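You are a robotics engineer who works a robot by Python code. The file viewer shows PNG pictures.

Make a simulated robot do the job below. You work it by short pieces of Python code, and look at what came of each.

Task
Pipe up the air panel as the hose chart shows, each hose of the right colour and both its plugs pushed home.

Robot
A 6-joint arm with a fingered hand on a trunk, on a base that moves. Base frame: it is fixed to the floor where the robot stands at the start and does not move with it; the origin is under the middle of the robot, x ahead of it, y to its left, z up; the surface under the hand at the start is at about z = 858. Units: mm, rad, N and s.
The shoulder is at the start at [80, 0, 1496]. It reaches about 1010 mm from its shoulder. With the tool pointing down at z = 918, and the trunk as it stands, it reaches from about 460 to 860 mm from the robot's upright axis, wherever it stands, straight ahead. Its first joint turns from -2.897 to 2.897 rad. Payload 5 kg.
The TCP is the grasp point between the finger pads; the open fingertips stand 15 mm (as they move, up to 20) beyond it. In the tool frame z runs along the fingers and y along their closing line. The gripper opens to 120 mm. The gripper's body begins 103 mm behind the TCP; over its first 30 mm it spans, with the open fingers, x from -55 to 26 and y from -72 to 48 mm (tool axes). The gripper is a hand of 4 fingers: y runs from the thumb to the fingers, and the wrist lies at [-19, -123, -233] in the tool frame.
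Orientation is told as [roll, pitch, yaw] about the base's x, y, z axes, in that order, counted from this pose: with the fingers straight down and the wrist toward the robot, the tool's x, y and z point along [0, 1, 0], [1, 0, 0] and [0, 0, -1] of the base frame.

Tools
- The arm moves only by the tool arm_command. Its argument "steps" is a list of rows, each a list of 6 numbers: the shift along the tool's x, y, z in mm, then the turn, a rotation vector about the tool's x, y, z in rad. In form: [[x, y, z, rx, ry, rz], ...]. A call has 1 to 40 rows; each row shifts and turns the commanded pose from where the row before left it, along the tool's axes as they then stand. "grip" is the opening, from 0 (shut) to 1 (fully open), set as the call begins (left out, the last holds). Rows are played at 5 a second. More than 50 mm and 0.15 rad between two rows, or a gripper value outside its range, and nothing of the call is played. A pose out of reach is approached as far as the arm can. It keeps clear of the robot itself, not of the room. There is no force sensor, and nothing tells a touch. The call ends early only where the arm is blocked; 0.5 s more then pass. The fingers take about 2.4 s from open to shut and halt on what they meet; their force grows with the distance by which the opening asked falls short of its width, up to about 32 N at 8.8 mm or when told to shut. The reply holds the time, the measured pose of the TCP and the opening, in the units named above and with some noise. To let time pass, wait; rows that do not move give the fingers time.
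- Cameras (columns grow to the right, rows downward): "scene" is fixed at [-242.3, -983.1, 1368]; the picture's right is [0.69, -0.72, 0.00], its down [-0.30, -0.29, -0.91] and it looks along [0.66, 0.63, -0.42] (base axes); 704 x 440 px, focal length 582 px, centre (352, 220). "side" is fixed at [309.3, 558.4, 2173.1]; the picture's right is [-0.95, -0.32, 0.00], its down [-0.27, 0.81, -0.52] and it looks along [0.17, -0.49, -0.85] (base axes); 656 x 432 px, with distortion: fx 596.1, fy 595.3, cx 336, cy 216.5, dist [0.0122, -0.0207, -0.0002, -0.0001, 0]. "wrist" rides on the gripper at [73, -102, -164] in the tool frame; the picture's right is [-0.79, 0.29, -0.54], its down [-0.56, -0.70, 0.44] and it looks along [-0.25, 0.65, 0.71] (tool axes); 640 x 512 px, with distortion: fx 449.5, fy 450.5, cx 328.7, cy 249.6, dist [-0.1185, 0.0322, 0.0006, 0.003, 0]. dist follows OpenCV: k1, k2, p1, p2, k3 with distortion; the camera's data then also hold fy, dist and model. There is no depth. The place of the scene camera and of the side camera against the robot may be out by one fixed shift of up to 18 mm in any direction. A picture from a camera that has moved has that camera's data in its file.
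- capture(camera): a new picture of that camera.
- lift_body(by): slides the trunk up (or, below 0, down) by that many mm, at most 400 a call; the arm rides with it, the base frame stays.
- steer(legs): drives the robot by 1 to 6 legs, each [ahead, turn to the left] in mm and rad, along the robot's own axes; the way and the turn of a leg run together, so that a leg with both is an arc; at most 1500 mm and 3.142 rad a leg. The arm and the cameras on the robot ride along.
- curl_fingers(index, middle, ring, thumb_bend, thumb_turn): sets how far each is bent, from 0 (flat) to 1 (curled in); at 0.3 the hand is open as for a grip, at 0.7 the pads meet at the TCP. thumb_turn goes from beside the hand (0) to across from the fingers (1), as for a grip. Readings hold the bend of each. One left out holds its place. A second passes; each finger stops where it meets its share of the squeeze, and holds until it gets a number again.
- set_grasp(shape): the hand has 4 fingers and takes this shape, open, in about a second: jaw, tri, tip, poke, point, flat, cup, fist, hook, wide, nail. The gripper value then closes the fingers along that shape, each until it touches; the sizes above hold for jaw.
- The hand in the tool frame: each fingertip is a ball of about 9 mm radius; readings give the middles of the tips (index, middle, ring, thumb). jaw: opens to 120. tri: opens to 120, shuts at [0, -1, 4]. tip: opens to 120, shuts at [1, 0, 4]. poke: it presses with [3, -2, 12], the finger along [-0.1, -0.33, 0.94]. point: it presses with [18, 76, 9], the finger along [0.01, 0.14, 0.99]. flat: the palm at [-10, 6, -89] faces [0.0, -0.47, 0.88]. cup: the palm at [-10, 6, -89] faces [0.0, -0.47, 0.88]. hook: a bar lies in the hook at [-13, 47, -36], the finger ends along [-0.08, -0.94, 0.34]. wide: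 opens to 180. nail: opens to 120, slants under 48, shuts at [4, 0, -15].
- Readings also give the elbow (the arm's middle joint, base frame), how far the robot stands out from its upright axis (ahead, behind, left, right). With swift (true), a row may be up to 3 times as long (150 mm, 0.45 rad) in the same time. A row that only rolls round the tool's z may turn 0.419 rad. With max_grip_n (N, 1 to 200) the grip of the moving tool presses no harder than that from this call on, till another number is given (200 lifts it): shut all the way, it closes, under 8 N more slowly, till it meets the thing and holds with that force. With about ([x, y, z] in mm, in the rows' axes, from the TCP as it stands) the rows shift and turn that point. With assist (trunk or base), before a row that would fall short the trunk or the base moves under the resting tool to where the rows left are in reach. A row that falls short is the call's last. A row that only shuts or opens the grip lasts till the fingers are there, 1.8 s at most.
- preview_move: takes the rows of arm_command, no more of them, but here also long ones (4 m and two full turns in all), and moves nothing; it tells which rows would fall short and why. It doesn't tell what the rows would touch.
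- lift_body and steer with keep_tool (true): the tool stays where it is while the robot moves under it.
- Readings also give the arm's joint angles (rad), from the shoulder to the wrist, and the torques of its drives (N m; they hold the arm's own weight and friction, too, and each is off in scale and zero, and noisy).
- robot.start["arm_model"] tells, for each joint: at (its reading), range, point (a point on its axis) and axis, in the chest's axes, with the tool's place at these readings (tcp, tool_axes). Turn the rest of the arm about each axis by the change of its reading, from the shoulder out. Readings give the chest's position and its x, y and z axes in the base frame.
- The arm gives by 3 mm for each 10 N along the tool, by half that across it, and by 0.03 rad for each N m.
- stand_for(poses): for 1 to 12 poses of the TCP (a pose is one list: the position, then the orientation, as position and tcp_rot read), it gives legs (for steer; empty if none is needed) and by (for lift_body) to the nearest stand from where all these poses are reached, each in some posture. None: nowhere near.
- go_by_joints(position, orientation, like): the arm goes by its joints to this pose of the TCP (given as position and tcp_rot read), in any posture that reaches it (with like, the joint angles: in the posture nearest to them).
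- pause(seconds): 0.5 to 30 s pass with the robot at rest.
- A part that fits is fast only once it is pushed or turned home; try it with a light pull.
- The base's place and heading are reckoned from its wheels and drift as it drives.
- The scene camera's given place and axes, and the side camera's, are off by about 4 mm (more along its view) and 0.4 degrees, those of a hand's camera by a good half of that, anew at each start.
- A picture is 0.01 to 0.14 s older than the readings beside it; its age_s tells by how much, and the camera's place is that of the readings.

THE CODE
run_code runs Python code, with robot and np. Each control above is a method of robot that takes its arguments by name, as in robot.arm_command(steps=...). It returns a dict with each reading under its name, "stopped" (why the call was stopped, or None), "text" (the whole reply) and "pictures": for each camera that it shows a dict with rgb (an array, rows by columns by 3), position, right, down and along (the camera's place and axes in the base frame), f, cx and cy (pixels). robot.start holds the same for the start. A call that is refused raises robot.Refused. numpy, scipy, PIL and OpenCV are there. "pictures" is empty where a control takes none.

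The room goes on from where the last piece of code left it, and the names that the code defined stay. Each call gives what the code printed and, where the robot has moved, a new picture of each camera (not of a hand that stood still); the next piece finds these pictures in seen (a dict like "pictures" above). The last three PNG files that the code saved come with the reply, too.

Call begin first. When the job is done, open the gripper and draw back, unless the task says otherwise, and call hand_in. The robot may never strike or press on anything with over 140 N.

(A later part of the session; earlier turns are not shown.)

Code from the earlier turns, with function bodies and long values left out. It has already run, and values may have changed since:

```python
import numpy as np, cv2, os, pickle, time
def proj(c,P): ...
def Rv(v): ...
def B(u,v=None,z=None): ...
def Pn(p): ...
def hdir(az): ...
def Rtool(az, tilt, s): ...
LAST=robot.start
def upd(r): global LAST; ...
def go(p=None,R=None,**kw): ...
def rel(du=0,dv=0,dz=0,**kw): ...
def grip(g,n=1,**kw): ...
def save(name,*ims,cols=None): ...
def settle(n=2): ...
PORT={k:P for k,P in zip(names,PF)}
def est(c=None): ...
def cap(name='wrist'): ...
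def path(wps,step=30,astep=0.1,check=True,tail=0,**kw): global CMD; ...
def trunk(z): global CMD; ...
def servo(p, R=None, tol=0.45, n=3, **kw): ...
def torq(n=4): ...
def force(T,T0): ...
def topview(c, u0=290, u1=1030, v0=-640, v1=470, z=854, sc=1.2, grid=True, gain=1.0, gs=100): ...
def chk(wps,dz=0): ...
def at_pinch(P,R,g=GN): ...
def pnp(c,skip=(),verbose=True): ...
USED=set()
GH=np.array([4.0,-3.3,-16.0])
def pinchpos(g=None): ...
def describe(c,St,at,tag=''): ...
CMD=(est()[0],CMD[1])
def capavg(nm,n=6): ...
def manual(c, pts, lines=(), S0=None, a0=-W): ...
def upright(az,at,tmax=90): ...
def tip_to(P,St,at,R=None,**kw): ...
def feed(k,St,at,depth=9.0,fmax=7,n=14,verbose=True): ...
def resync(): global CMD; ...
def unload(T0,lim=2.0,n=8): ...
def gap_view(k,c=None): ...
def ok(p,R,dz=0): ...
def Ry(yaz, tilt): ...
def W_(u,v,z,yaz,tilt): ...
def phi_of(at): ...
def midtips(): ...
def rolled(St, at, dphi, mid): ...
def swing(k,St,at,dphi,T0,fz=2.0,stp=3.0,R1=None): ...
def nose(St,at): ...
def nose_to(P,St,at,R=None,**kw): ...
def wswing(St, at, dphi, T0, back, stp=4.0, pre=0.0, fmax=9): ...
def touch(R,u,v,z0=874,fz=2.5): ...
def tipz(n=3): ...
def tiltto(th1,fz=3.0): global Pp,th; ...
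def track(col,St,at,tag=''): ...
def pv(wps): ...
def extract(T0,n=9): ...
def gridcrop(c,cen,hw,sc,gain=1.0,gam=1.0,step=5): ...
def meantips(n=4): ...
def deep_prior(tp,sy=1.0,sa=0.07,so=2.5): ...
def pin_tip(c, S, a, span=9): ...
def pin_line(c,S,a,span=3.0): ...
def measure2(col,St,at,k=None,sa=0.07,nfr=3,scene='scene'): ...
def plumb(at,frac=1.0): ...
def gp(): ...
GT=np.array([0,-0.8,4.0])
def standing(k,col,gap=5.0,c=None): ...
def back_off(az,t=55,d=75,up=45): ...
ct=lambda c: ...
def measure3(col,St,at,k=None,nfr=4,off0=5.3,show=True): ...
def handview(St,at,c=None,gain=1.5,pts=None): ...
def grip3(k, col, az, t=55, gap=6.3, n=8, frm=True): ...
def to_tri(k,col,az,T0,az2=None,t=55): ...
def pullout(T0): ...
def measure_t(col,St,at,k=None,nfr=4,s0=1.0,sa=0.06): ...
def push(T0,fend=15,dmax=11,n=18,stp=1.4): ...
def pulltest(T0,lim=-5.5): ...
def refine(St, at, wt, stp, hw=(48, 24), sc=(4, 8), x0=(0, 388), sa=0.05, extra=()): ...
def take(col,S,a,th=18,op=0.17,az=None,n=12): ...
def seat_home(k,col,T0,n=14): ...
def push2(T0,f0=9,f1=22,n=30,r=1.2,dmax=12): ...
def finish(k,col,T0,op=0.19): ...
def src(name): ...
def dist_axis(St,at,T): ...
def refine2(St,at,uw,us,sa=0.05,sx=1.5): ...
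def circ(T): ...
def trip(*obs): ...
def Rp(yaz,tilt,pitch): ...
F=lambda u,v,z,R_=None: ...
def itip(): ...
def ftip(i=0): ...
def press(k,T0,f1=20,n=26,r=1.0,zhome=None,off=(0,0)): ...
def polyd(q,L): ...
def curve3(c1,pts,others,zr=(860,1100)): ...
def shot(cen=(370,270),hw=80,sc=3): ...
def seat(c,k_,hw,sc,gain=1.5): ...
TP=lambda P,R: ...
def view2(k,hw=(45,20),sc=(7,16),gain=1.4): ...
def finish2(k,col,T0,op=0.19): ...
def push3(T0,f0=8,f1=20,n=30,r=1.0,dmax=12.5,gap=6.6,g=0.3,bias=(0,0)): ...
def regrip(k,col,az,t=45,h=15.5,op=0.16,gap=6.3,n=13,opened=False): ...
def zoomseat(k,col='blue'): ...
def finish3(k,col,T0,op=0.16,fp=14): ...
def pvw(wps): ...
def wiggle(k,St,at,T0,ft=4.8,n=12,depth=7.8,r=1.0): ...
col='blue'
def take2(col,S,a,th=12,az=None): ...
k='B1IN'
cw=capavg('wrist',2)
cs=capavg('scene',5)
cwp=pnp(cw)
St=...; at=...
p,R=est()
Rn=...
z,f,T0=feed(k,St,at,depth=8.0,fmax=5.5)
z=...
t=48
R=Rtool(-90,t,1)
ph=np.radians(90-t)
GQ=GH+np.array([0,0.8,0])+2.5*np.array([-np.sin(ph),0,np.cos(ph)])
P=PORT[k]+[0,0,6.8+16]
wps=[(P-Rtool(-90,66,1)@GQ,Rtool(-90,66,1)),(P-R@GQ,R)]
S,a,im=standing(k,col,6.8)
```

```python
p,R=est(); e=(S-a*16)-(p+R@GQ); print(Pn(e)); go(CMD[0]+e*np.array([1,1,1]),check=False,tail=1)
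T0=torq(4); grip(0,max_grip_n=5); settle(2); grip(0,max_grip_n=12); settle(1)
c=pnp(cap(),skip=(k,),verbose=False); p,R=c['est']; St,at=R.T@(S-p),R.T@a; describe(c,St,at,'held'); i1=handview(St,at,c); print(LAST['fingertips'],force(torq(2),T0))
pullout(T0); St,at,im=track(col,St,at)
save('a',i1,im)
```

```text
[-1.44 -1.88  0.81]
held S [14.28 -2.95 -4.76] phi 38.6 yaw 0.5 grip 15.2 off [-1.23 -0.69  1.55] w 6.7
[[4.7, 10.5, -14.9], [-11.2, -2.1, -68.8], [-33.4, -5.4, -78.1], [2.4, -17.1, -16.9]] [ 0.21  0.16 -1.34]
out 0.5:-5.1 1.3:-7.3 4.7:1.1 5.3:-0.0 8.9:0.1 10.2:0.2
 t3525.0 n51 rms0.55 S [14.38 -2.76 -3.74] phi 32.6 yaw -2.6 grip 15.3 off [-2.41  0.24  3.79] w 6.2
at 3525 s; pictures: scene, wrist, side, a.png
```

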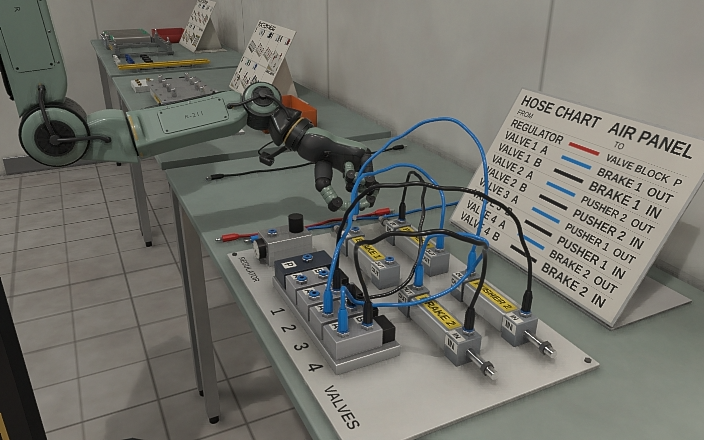

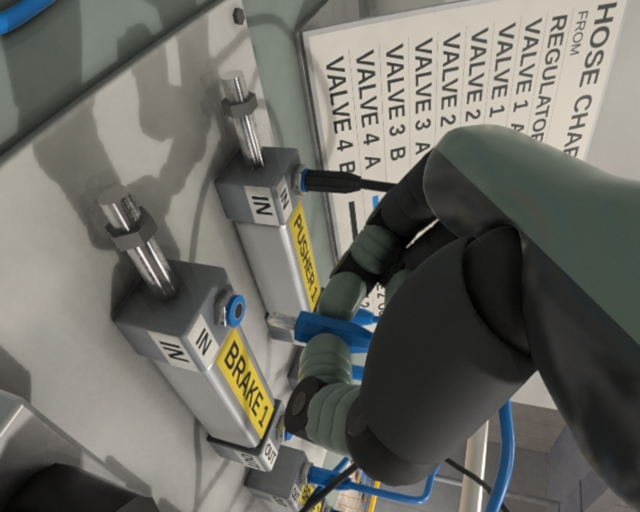

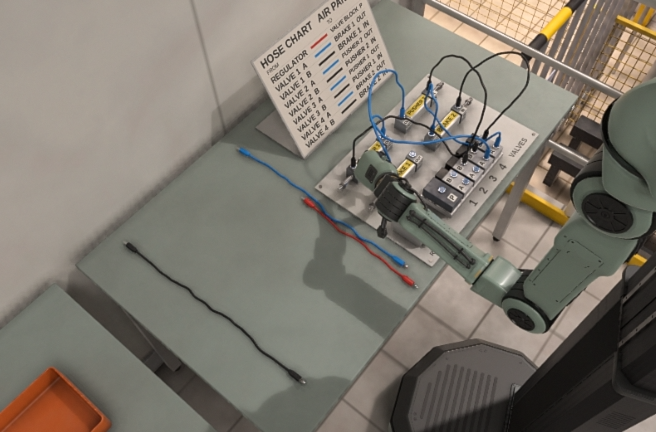

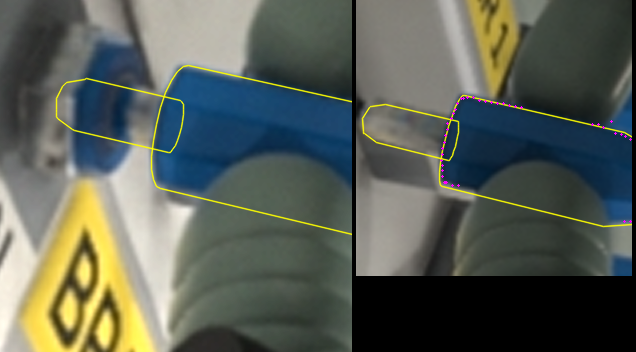

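```python
trunk(1545); k='2A'
for az_ in (-55,-63,-72,-85):
  for t_ in (52,57):
    R_=Rtool(az_,t_,1)
    wps=[TP(B(440,-190,1020),Rtool(-75,50,1)),TP(B(385,-250,990),R_),TP(PORT[k]+[0,0,20],R_),TP(PORT[k]+[0,0,-9],R_)]
    print(az_,t_,pvw(wps))
```

```text
-55 52 row 3, 4, 5, 6 (row 3: the arm would meet the robot's body; short by 29.0 mm and 0.052 rad; another posture of the arm reaches the last pose; with ass
-55 57 row 3, 4, 5, 6 (row 3: the arm would meet the robot's body; short by 29.0 mm and 0.052 rad; another posture of the arm reaches the last pose; with ass
-63 52 row 3, 4, 5, 6 (row 3: the arm would meet the robot's body; short by 29.0 mm and 0.052 rad; another posture of the arm reaches the last pose; with ass
-63 57 row 3, 4, 5, 6, 7, 8 (row 3: the arm would meet the robot's body; short by 29.0 mm and 0.052 rad; another posture of the arm reaches the last pose; wi
-72 52 row 3, 4, 5, 6 (row 3: the arm would meet the robot's body; short by 29.0 mm and 0.052 rad; another posture of the arm reaches the last pose; with ass
-72 57 row 3, 4, 5, 6, 7, 8 (row 3: the arm would meet the robot's body; short by 29.0 mm and 0.052 rad; another posture of the arm reaches the last pose; wi
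-85 52 row 3, 4, 5, 6 (row 3: the arm would meet the robot's body; short by 29.0 mm and 0.052 rad; another posture of the arm reaches the last pose; with ass
-85 57 row 3, 4, 5, 6, 7, 8 (row 3: the arm would meet the robot's body; short by 29.0 mm and 0.052 rad; another posture of the arm reaches the last pose; wi
at 3527 s; pictures: scene, wrist, side
```

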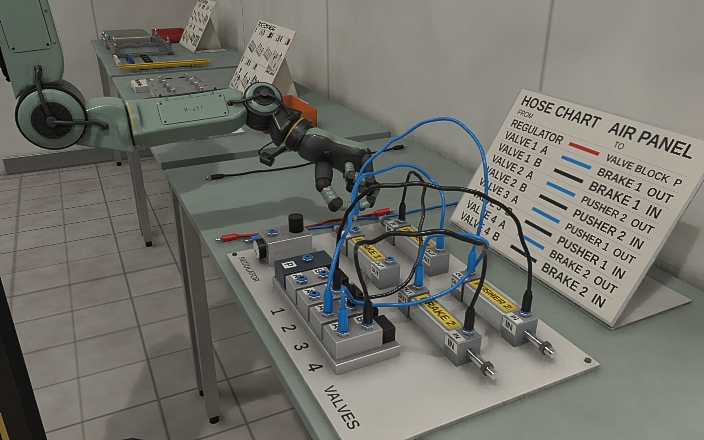

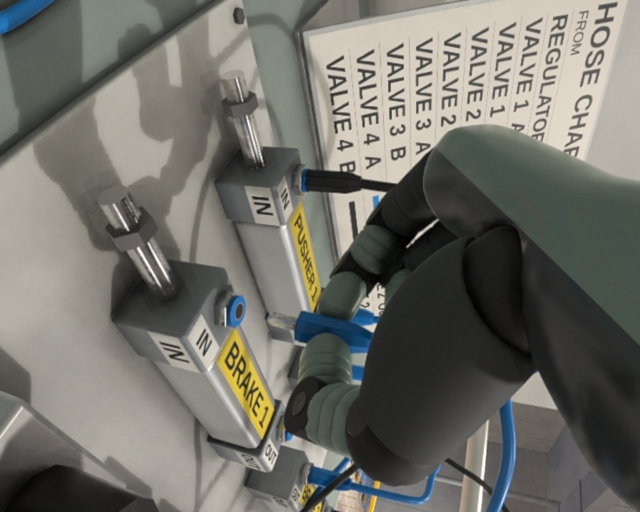

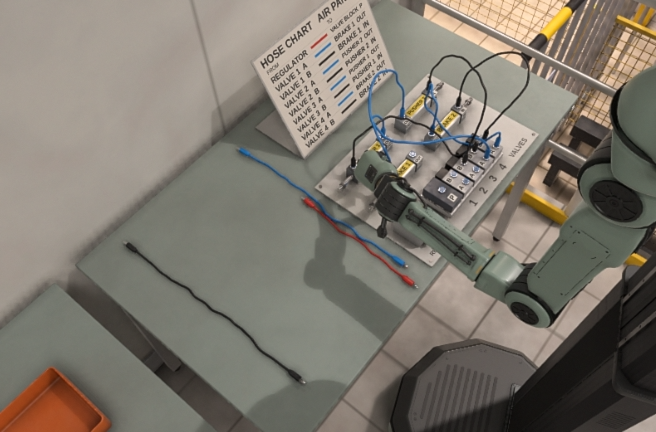

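```python
for az_ in (-55,-63,-72,-85):
  for t_ in (48,52,57):
    R_=Rtool(az_,t_,1)
    wps=[TP(B(500,-160,990),Rtool(-85,42,1)),TP(B(440,-200,1010),Rtool(-75,36,1)),TP(B(385,-280,975),Rtool(az_,40,1)),TP(PORT[k]+[0,0,20],R_),TP(PORT[k]+[0,0,-9],R_)]
    print(az_,t_,pvw(wps)[:100])
```

```text
-55 48 ok
-55 52 ok
-55 57 ok
-63 48 ok
-63 52 ok
-63 57 ok
-72 48 ok
-72 52 ok
-72 57 ok
-85 48 ok
-85 52 ok
-85 57 ok
at 3527 s; pictures: scene, wrist, side
```

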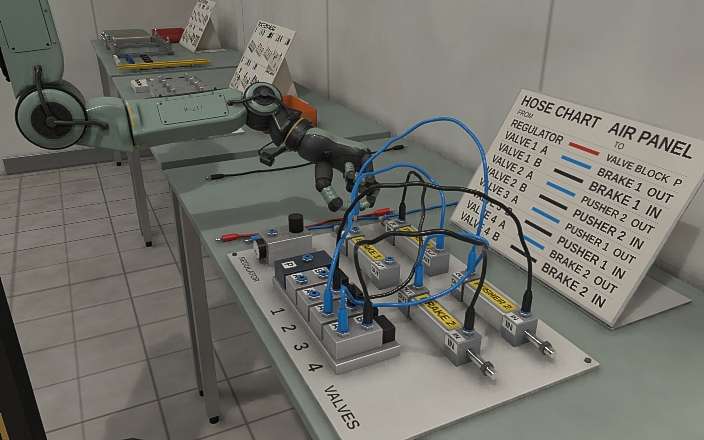

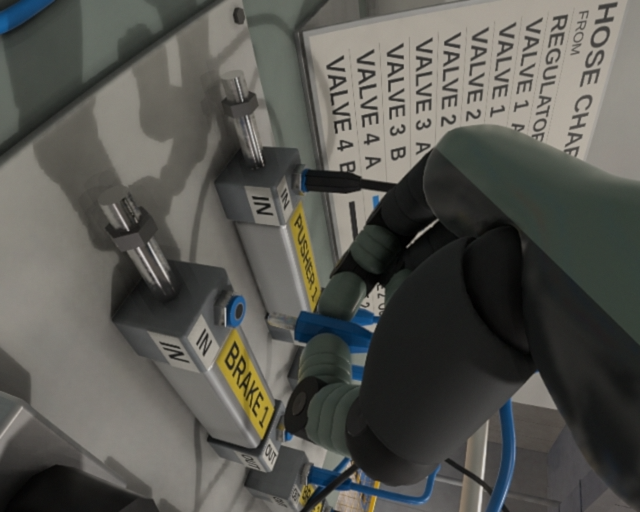

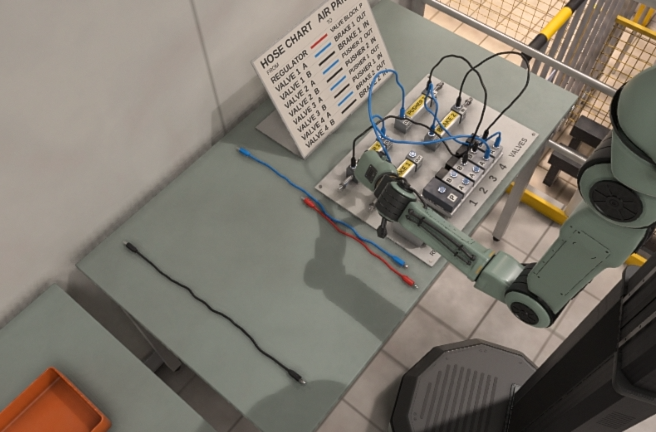

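```python
az=-62; ims=[]
for w in [TP(B(500,-160,990),Rtool(-85,42,1)),TP(B(440,-200,1000),Rtool(-75,36,1)),TP(B(378,-280,970),Rtool(az,40,1))]:
    path([w],step=14,astep=0.07,tail=1); St,at,im=track(col,St,at); ims.append(im)
R=upright(az,at,57)
path([TP(PORT[k]+B(-5,10,35),R),TP(PORT[k]+[0,0,16],R)],step=8,astep=0.06,tail=2)
cw=capavg('wrist',2); cs=capavg('scene',5); print(LAST['gripper_width'])
save('a',*ims); save('b',gridcrop(cw,(295,330),45,8,step=10,gain=1.7,gam=0.8),gridcrop(cs,proj(cs,PORT[k]+[0,0,28])[0],24,15,step=5,gain=1.3))
```

```text
t3528.4 n49 rms0.46 S [13.86 -2.09 -2.54] phi 33.4 yaw -2.3 grip 15.7 off [-3.18 -0.01  4.82] w 6.2
 t3530.0 n47 rms0.44 S [13.92 -2.22 -2.77] phi 33.3 yaw -2.1 grip 15.7 off [-3.06 -0.19  4.65] w 6.2
 t3531.9 n49 rms0.50 S [13.9  -2.16 -2.45] phi 32.9 yaw -2.6 grip 15.8 off [-3.24  0.02  5.01] w 6.2
6.2
at 3534 s; pictures: scene, wrist, side, a.png, b.png
```

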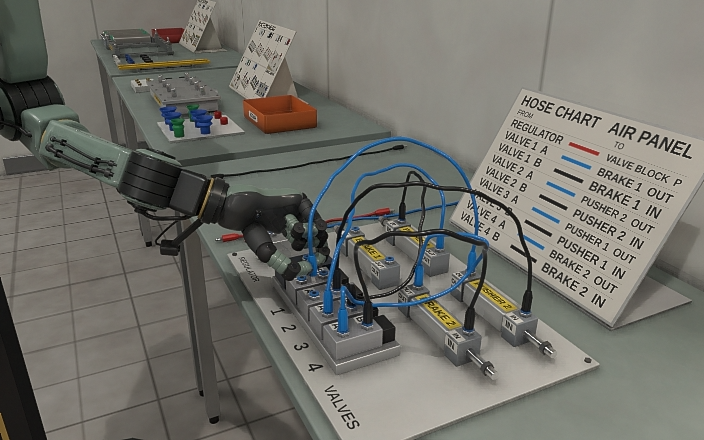

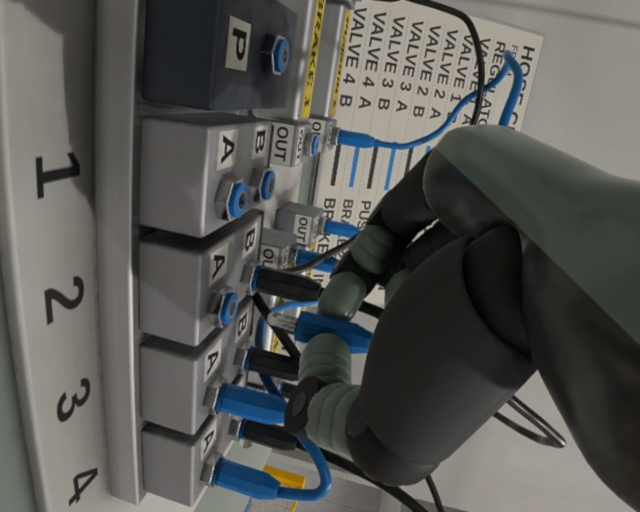

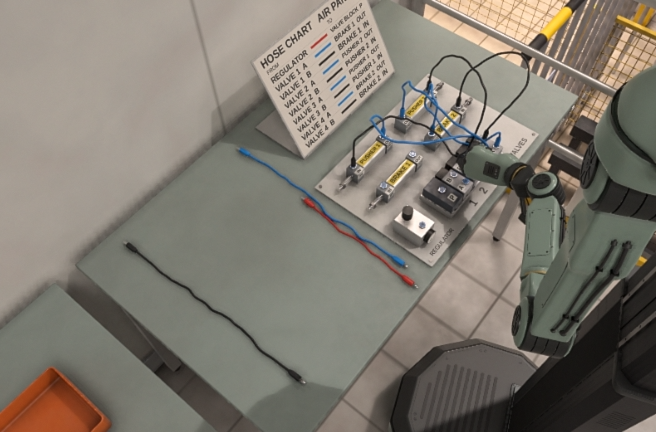

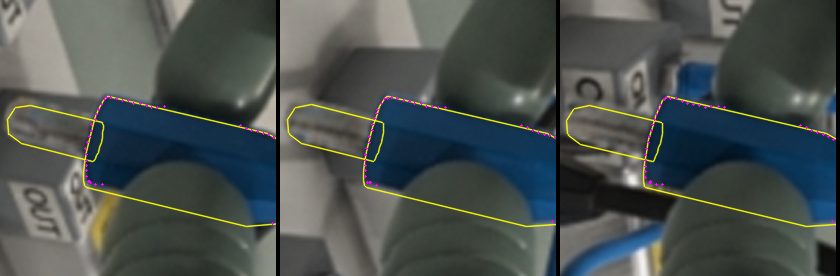

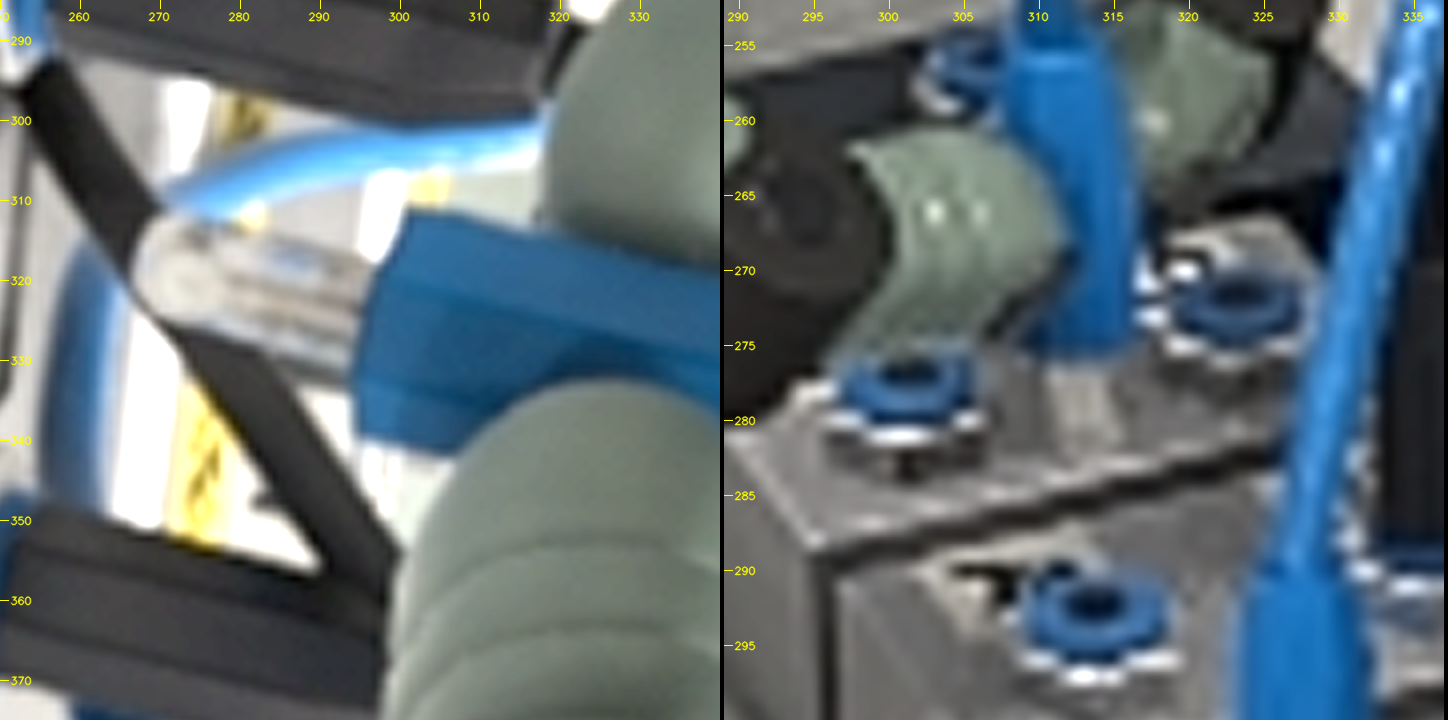

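```python
cwp=pnp(cw); p,_=cwp['est']
St,at,S,a=manual(cwp,[(cwp,15.2,(267,318.3)),(cs,15.2,(313.4,283.2)),(cwp,0,(299.3,325.7)),(cs,0,(312.4,274.0)),(cs,-32,(310.8,255.3))],[(cwp,(330,332.7))],S0=p)
print('tip-port',Pn(S+a*14-PORT[k]),'axis',Pn(a))
tip_to(PORT[k]+[0,0,4],St,at,plumb(at,.7),step=5,astep=0.04,tail=2,check=False)
save('a',*view2(k))
```

```text
pnp: none
res [-0.3 -0.1  0.2 -0.3 -0.1  0.1  0.3 -0.2 -0.1 -1.1 -0.2]
manual S [14.47 -3.33 -5.06] phi 36.5 yaw -0.7 grip 15.0 off [-1.51 -1.68  2.  ] w 6.2
tip-port [-0.07 -0.32 17.62] axis [ 0.05 -0.05 -1.  ]
tip-port [-0.84 -0.06  4.42] axis [ 0.02 -0.01 -1.  ]
at 3535 s; pictures: scene, wrist, side, a.png
```

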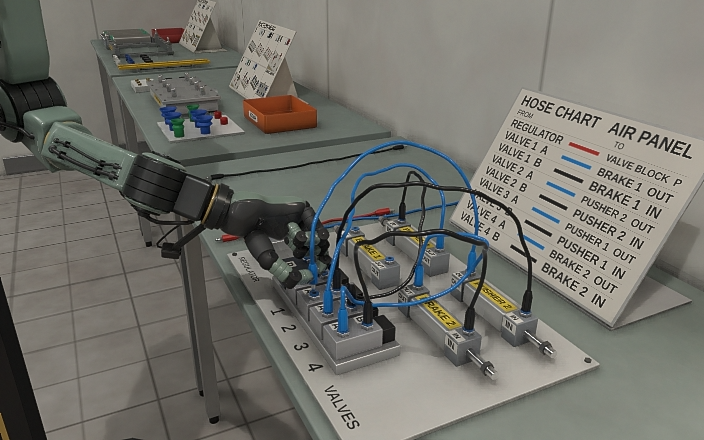

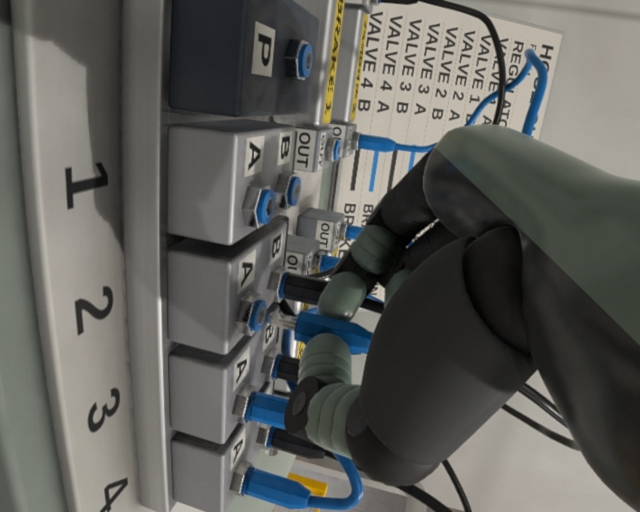

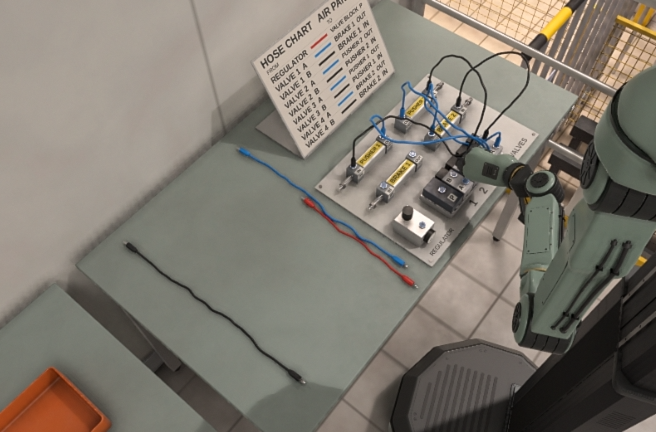

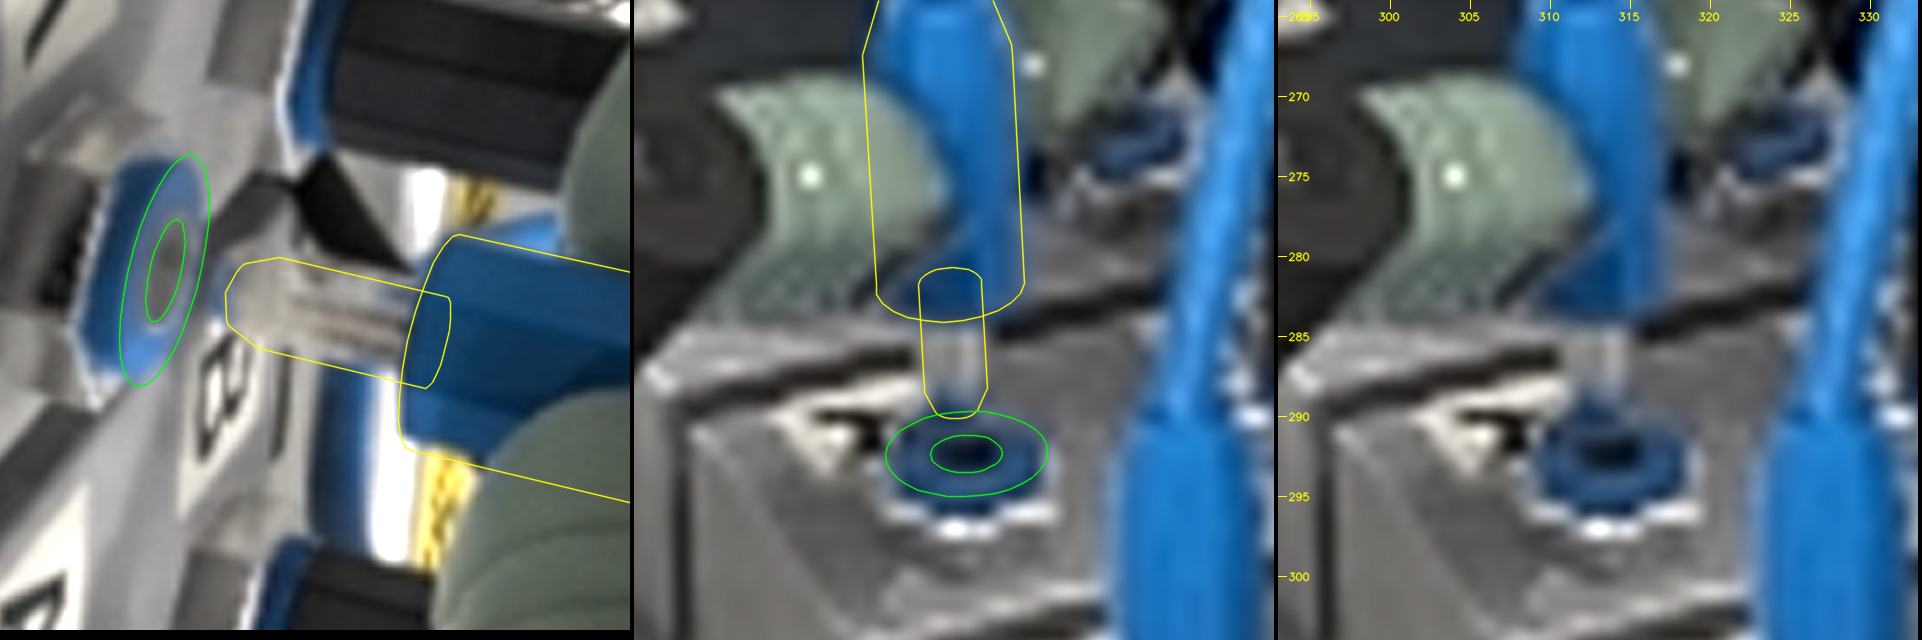

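```python
rel(0.9,-0.2,-0.8,check=False,tail=1)
z,f,T0=feed(k,St,at,depth=8.0,fmax=6)
if z>-7.0: z=wiggle(k,St,at,T0)
save('a',*view2(k))
```

```text
feed z:F 2.8:0.1 0.4:0.1 -1.5:1.1 -2.7:0.5 -3.9:1.4 -4.9:3.2 -7.1:4.5 -8.4:4.3 last F [ 0.11 -0.5   4.32] xy [0.61 1.22]
tip-port [ 0.41  1.04 -8.34] axis [ 0.02 -0.01 -1.  ]
at 3547 s; pictures: scene, wrist, side, a.png
```

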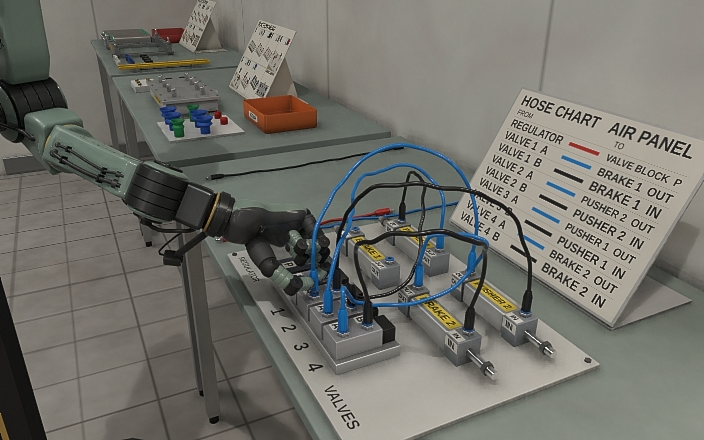

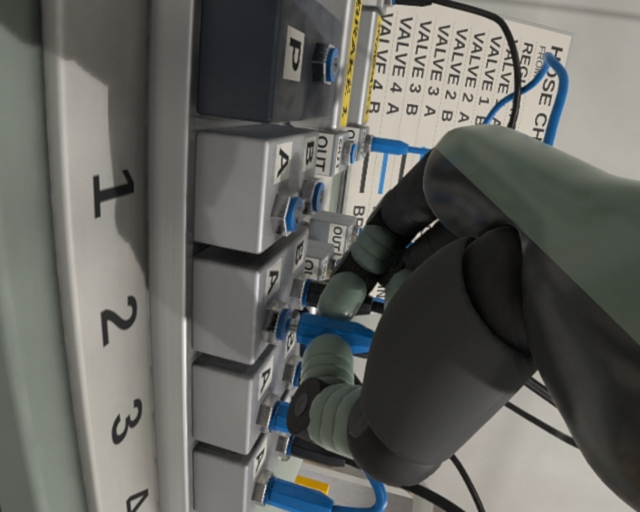

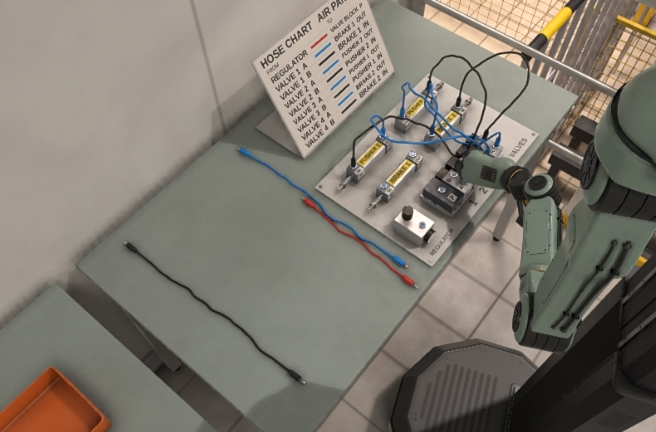

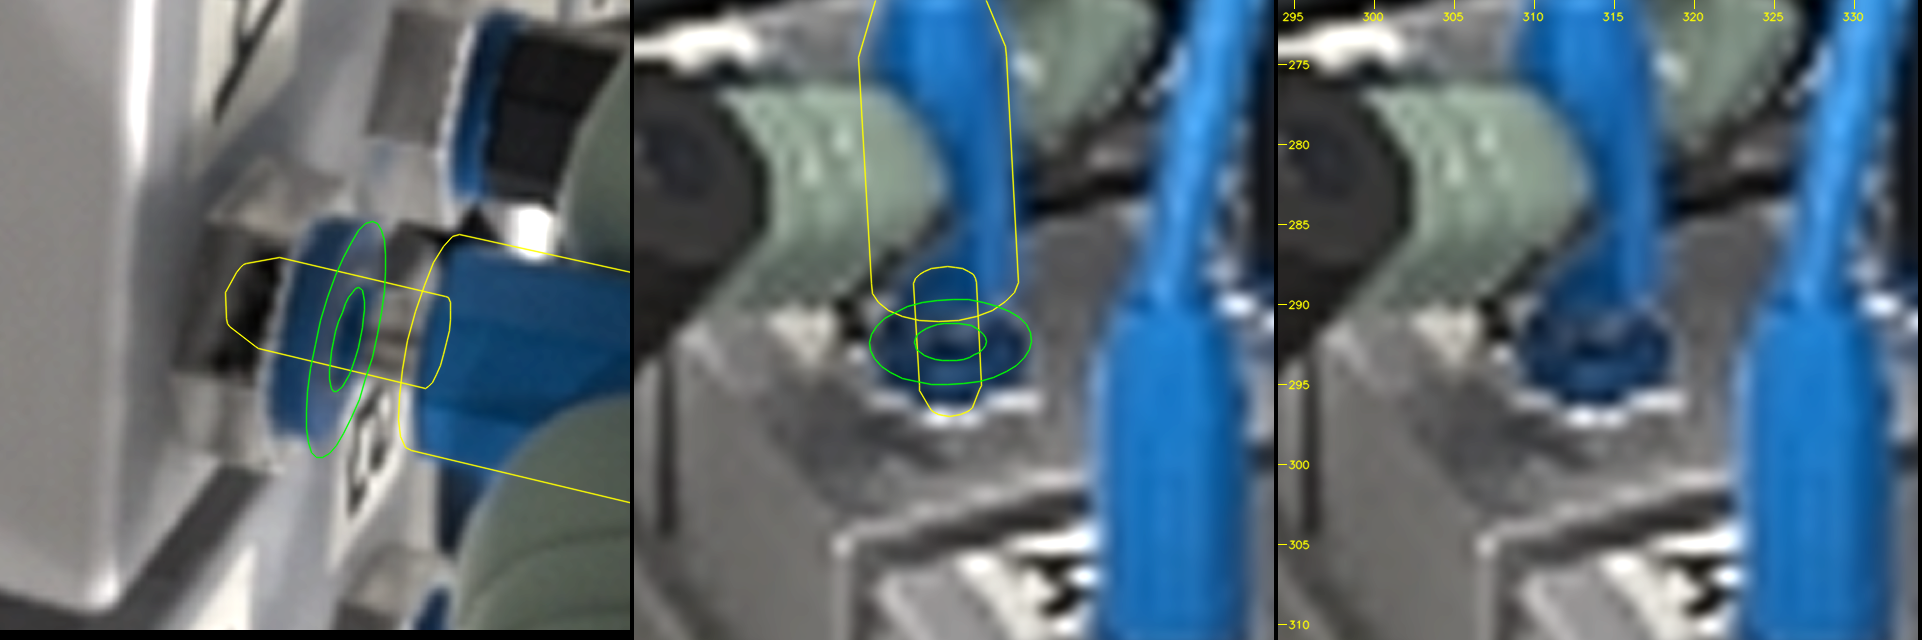

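```python
rel(dz=-0.8,check=False); unload(T0); grip(0.16,max_grip_n=200); settle(1); resync()
go(CMD[0]-hdir(az)*22+[0,0,6],step=8,check=False)
P=pinchpos(GH)-hdir(az)*40+[0,0,45]; wps=[at_pinch(P,Rtool(-68,40,1),GH)]; print(pvw(wps)); path(wps,step=15,astep=0.09)
upd(robot.set_grasp(shape='tri')); grip(0.17,max_grip_n=200); settle(1)
az=-72; R=Rtool(az,42,1); P=PORT[k]+[0,0,6.3+15.5]
wps=[(P-hdir(az)*35+[0,0,16]-R@GT,R),(P-hdir(az)*12+[0,0,2]-R@GT,R)]; print(pvw(wps)); path(wps,step=9,astep=0.08,tail=1)
T0,ims=regrip(k,col,az,t=42,n=15,opened=True); save('a',*ims)
```

```text
ok
ok
sim err 0.0 margin 0.71 jump 0.03 [ 1.38 -0.22  1.86  0.63 -0.91 -1.8 ]
servo [-0.27  0.32  0.49]
standing 2A gap 6.9 lean [0.01 0.03] n 73 rms 0.63
regrip w 5.2 [[11.3, 8.0, 3.0], [-11.5, 11.5, 5.4], [-32.5, -7.6, -74.0], [0.2, -13.2, 3.1]] [ 2.06  0.08 -2.17]
at 3569 s; pictures: scene, wrist, side, a.png
```

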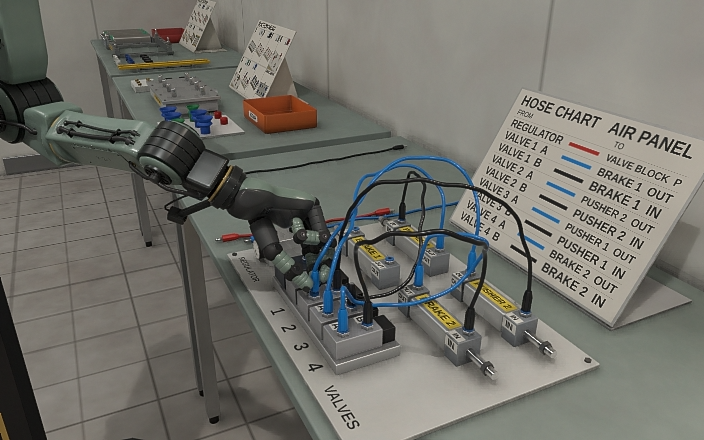

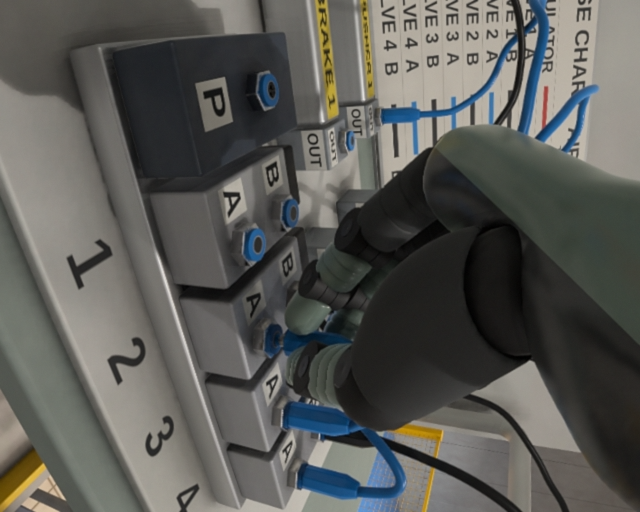

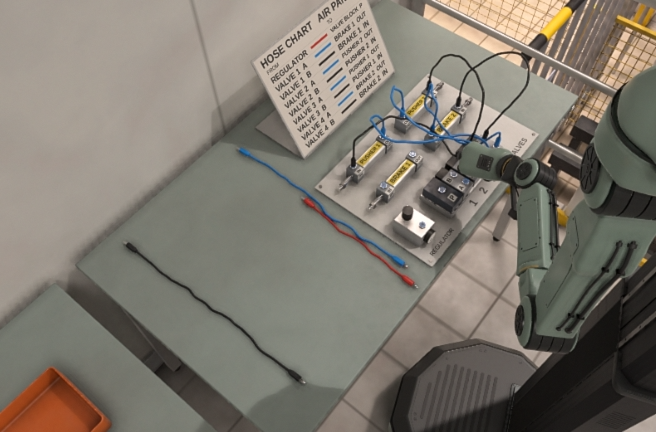

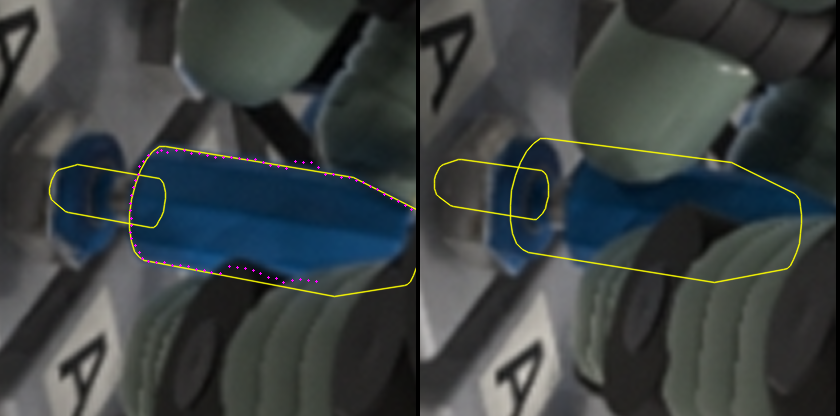

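```python
push3(T0,gap=8,dmax=13,lim=1.8,r=1.2)
save('a',zoomseat(k,col),gap_view(k)); print(LAST['fingertips'])
```

```text
push travel:F 0.7:0.8(2,-0) 1.0:4.6(-1,2) 1.5:6.2(-0,1) 2.1:7.0(1,1) 3.0:7.0(1,1) 3.2:8.9(-3,2) 3.1:11.2(-4,2) 3.1:8.0(-0,-0) 4.1:8.3(3,-1) 7.0:7.8(1,1) CLICK 9.1:9.5(-2,1) 9.4:11.2(0,1) 9.0:13.3(-1,2) 9.7:13.3(1,2) 9.3:12.1(-1,2) 9.8:13.6(-1,3) xy [-0.   1.8]
[[10.3, 7.1, 4.1], [-13.0, 10.2, 5.0], [-33.0, -4.8, -78.2], [-2.3, -15.0, 3.9]]
at 3586 s; pictures: scene, wrist, side, a.png
```

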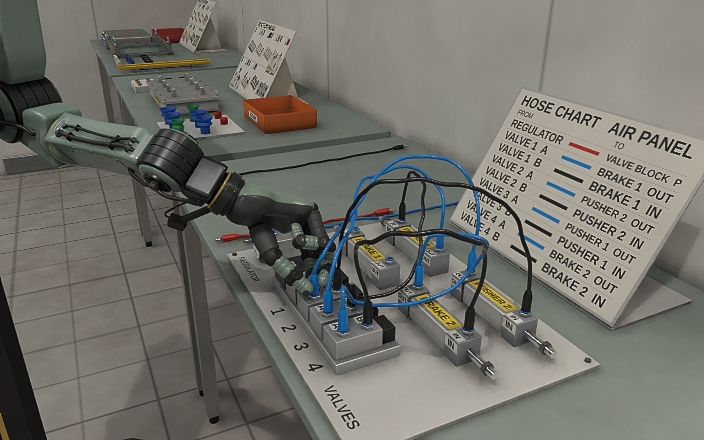

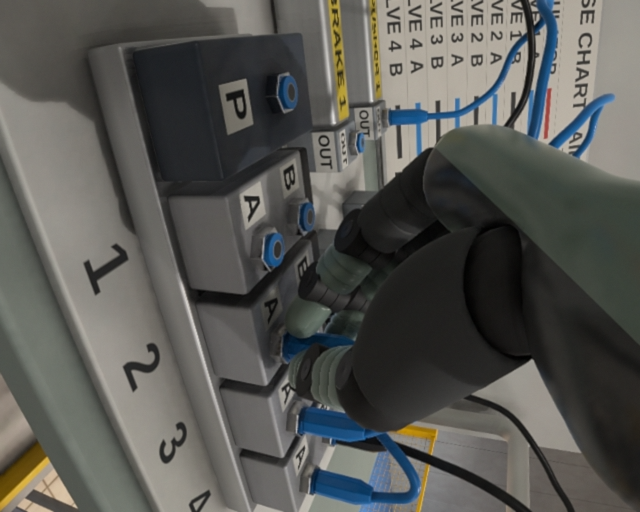

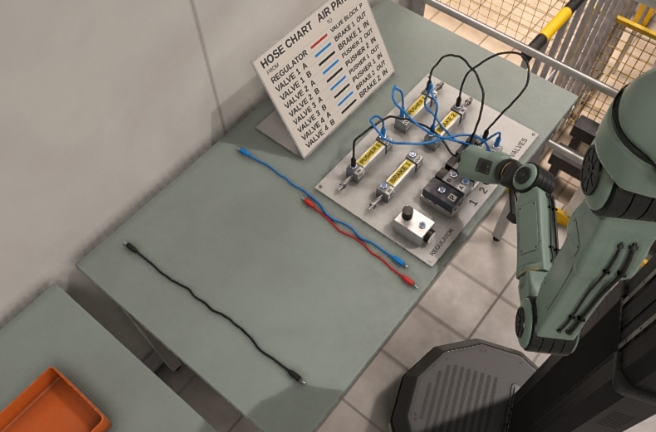

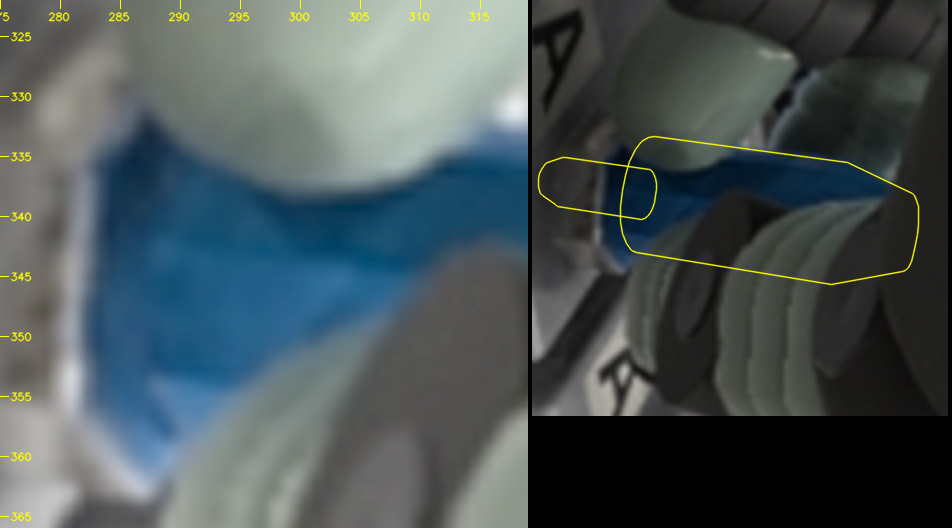

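```python
unload(T0); ims=finish3(k,col,T0); save('a',*ims); USED.add(k)
go(CMD[0]-CMD[1][:,2]*25-hdir(az)*8,step=8,check=False)
wps=[(CMD[0]-hdir(az)*30+[0,0,50],Rtool(-75,34,1))]; print(pvw(wps)); path(wps,step=14,tail=1)
open('NOTES.txt','a').write('\nDONE: 4A B2OUT 4B B2IN 3B P1IN 3A P1OUT 2B P2IN P2OUT 2A. nail regrip at jig (t=48) is more stable than tri for carrying\n')
```

```text
pull F -5.2 rise 0.6
pressed again [-0.81  1.08 15.68]
ok
at 3608 s; pictures: scene, wrist, side, a.png
```

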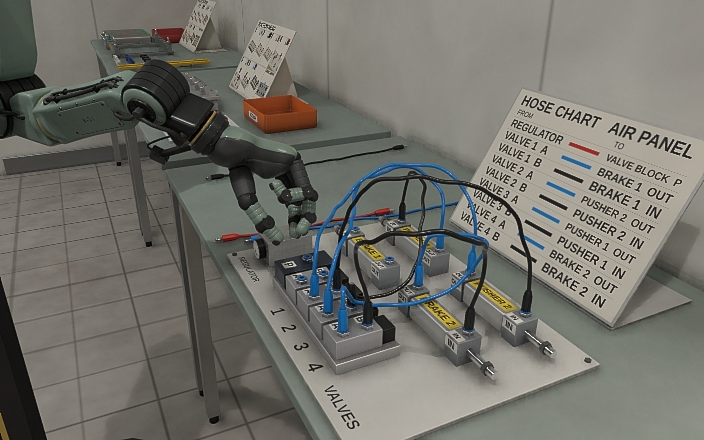

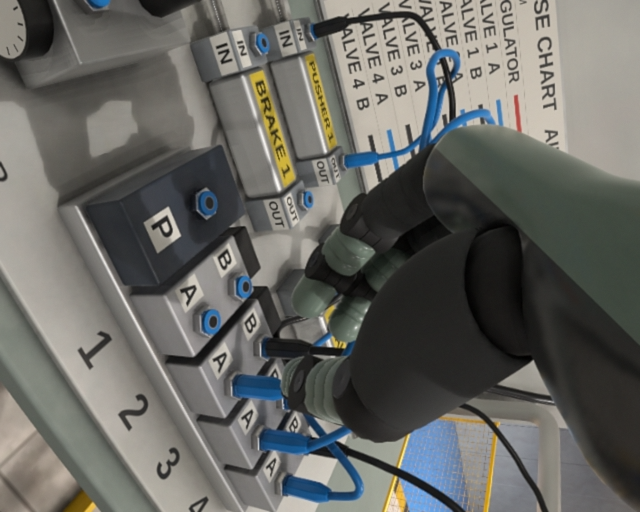

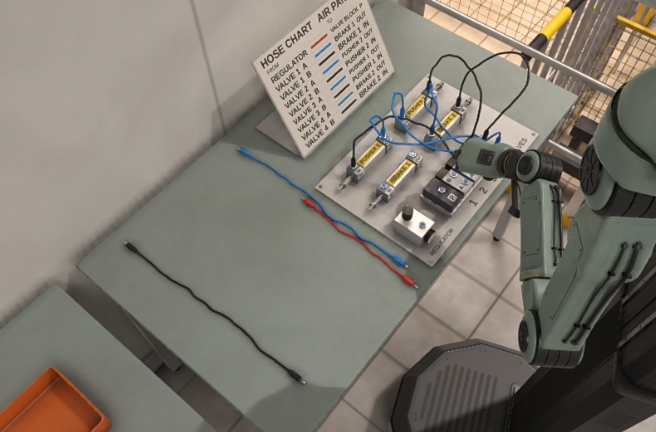

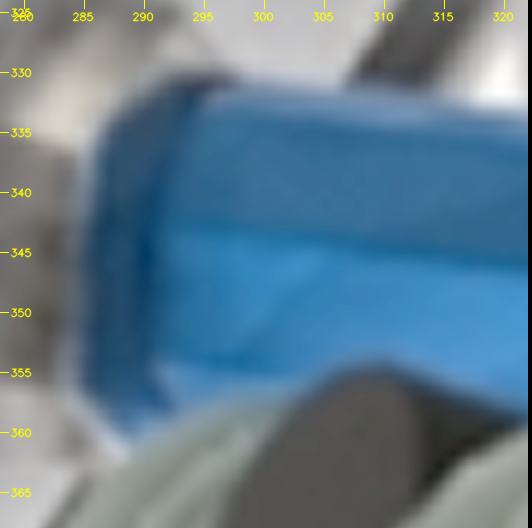

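```python
def reach(kk,az_,t_):
    R_=Rtool(az_,t_,1); P_=PORT[kk]+[0,0,20]
    wps=[(P_+[0,0,70]-Rtool(az_,min(t_,30),1)@GT,Rtool(az_,min(t_,30),1)),(P_+[0,0,25]-R_@GT,R_),(P_-[0,0,6]-R_@GT,R_)]
    s=pvw(wps); return 'ok' if s=='ok' else ('B' if 'body' in s else 'x')
for kk,azs in (('REG',(0,-30,-50,-70,-90)),('P',(-50,-70,-90,-110)),('1A',(-60,-75,-90)),('1B',(-90,-110,-125))):
    for az_ in azs: print(kk,az_,[reach(kk,az_,t_) for t_ in (30,40,50,60)])
print({k_:Pn(v).round(1) for k_,v in PORT.items() if k_ not in USED})
```

```text
REG 0 ['ok', 'ok', 'ok', 'ok']
REG -30 ['ok', 'ok', 'ok', 'ok']
REG -50 ['B', 'B', 'B', 'B']
REG -70 ['B', 'B', 'B', 'B']
REG -90 ['B', 'B', 'B', 'B']
P -50 ['ok', 'ok', 'ok', 'ok']
P -70 ['ok', 'ok', 'ok', 'B']
P -90 ['ok', 'ok', 'B', 'B']
P -110 ['ok', 'ok', 'ok', 'ok']
1A -60 ['ok', 'ok', 'ok', 'ok']
1A -75 ['ok', 'ok', 'ok', 'ok']
1A -90 ['ok', 'ok', 'ok', 'B']
1B -90 ['ok', 'ok', 'ok', 'ok']
1B -110 ['ok', 'ok', 'ok', 'ok']
1B -125 ['ok', 'ok', 'ok', 'ok']
{'REG': array([403.2, -93.7, 913.9]), 'P': array([ 422.9, -211.8,  913.9]), '1A': array([ 388.4, -271.5,  913.9]), '1B': array([ 425.4, -271.8,  913.9]), 'B1IN': array([ 550.8, -134.9,  905.9]), 'B1OUT': array([ 549.6, -264.9,  905.9])}
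at 3608 s; pictures: scene, wrist, side
```

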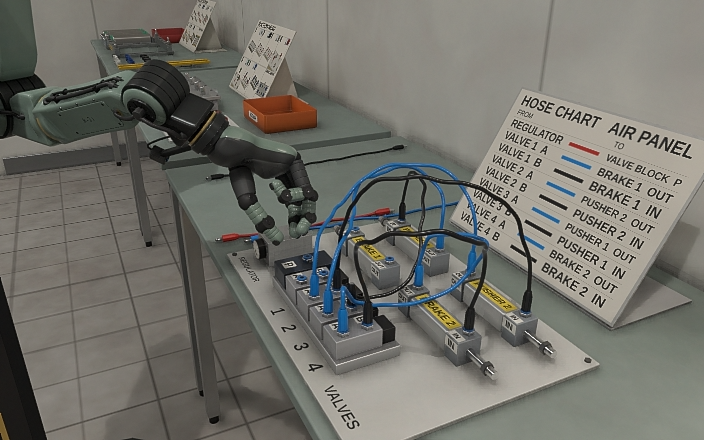

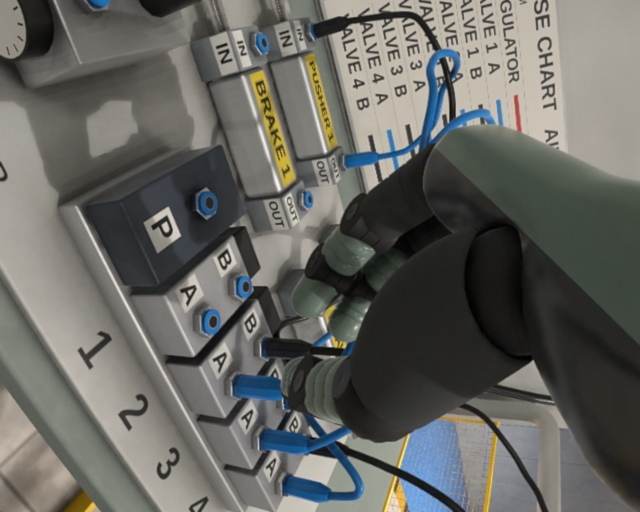

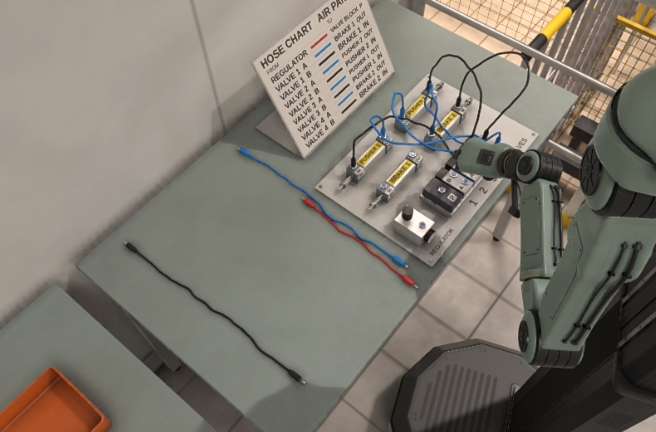

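```python
wps=[(B(430,-200,1060),Rtool(-80,25,1)),(B(500,-100,1060),Rtool(-90,8,1)),at_pinch(B(480,35,1000),Rtool(150,8,-1))]
print(chk(wps),pvw(wps)); path(wps,step=25,astep=0.12)
upd(robot.set_grasp(shape='nail')); grip(0.18,max_grip_n=200)
sd=capavg('side',4); save('a',topview(sd,290,1000,-120,200,sc=1.4,gs=50))
c=cap(); save('b',topview(c,300,520,-70,110,z=856.5,sc=4,gs=20))
```

```text
sim err 0.0 margin 0.21 jump 0.16 [ 0.66  0.09  1.79  0.68 -1.8  -1.12]
True ok
at 3616 s; pictures: scene, wrist, side, a.png, b.png
```

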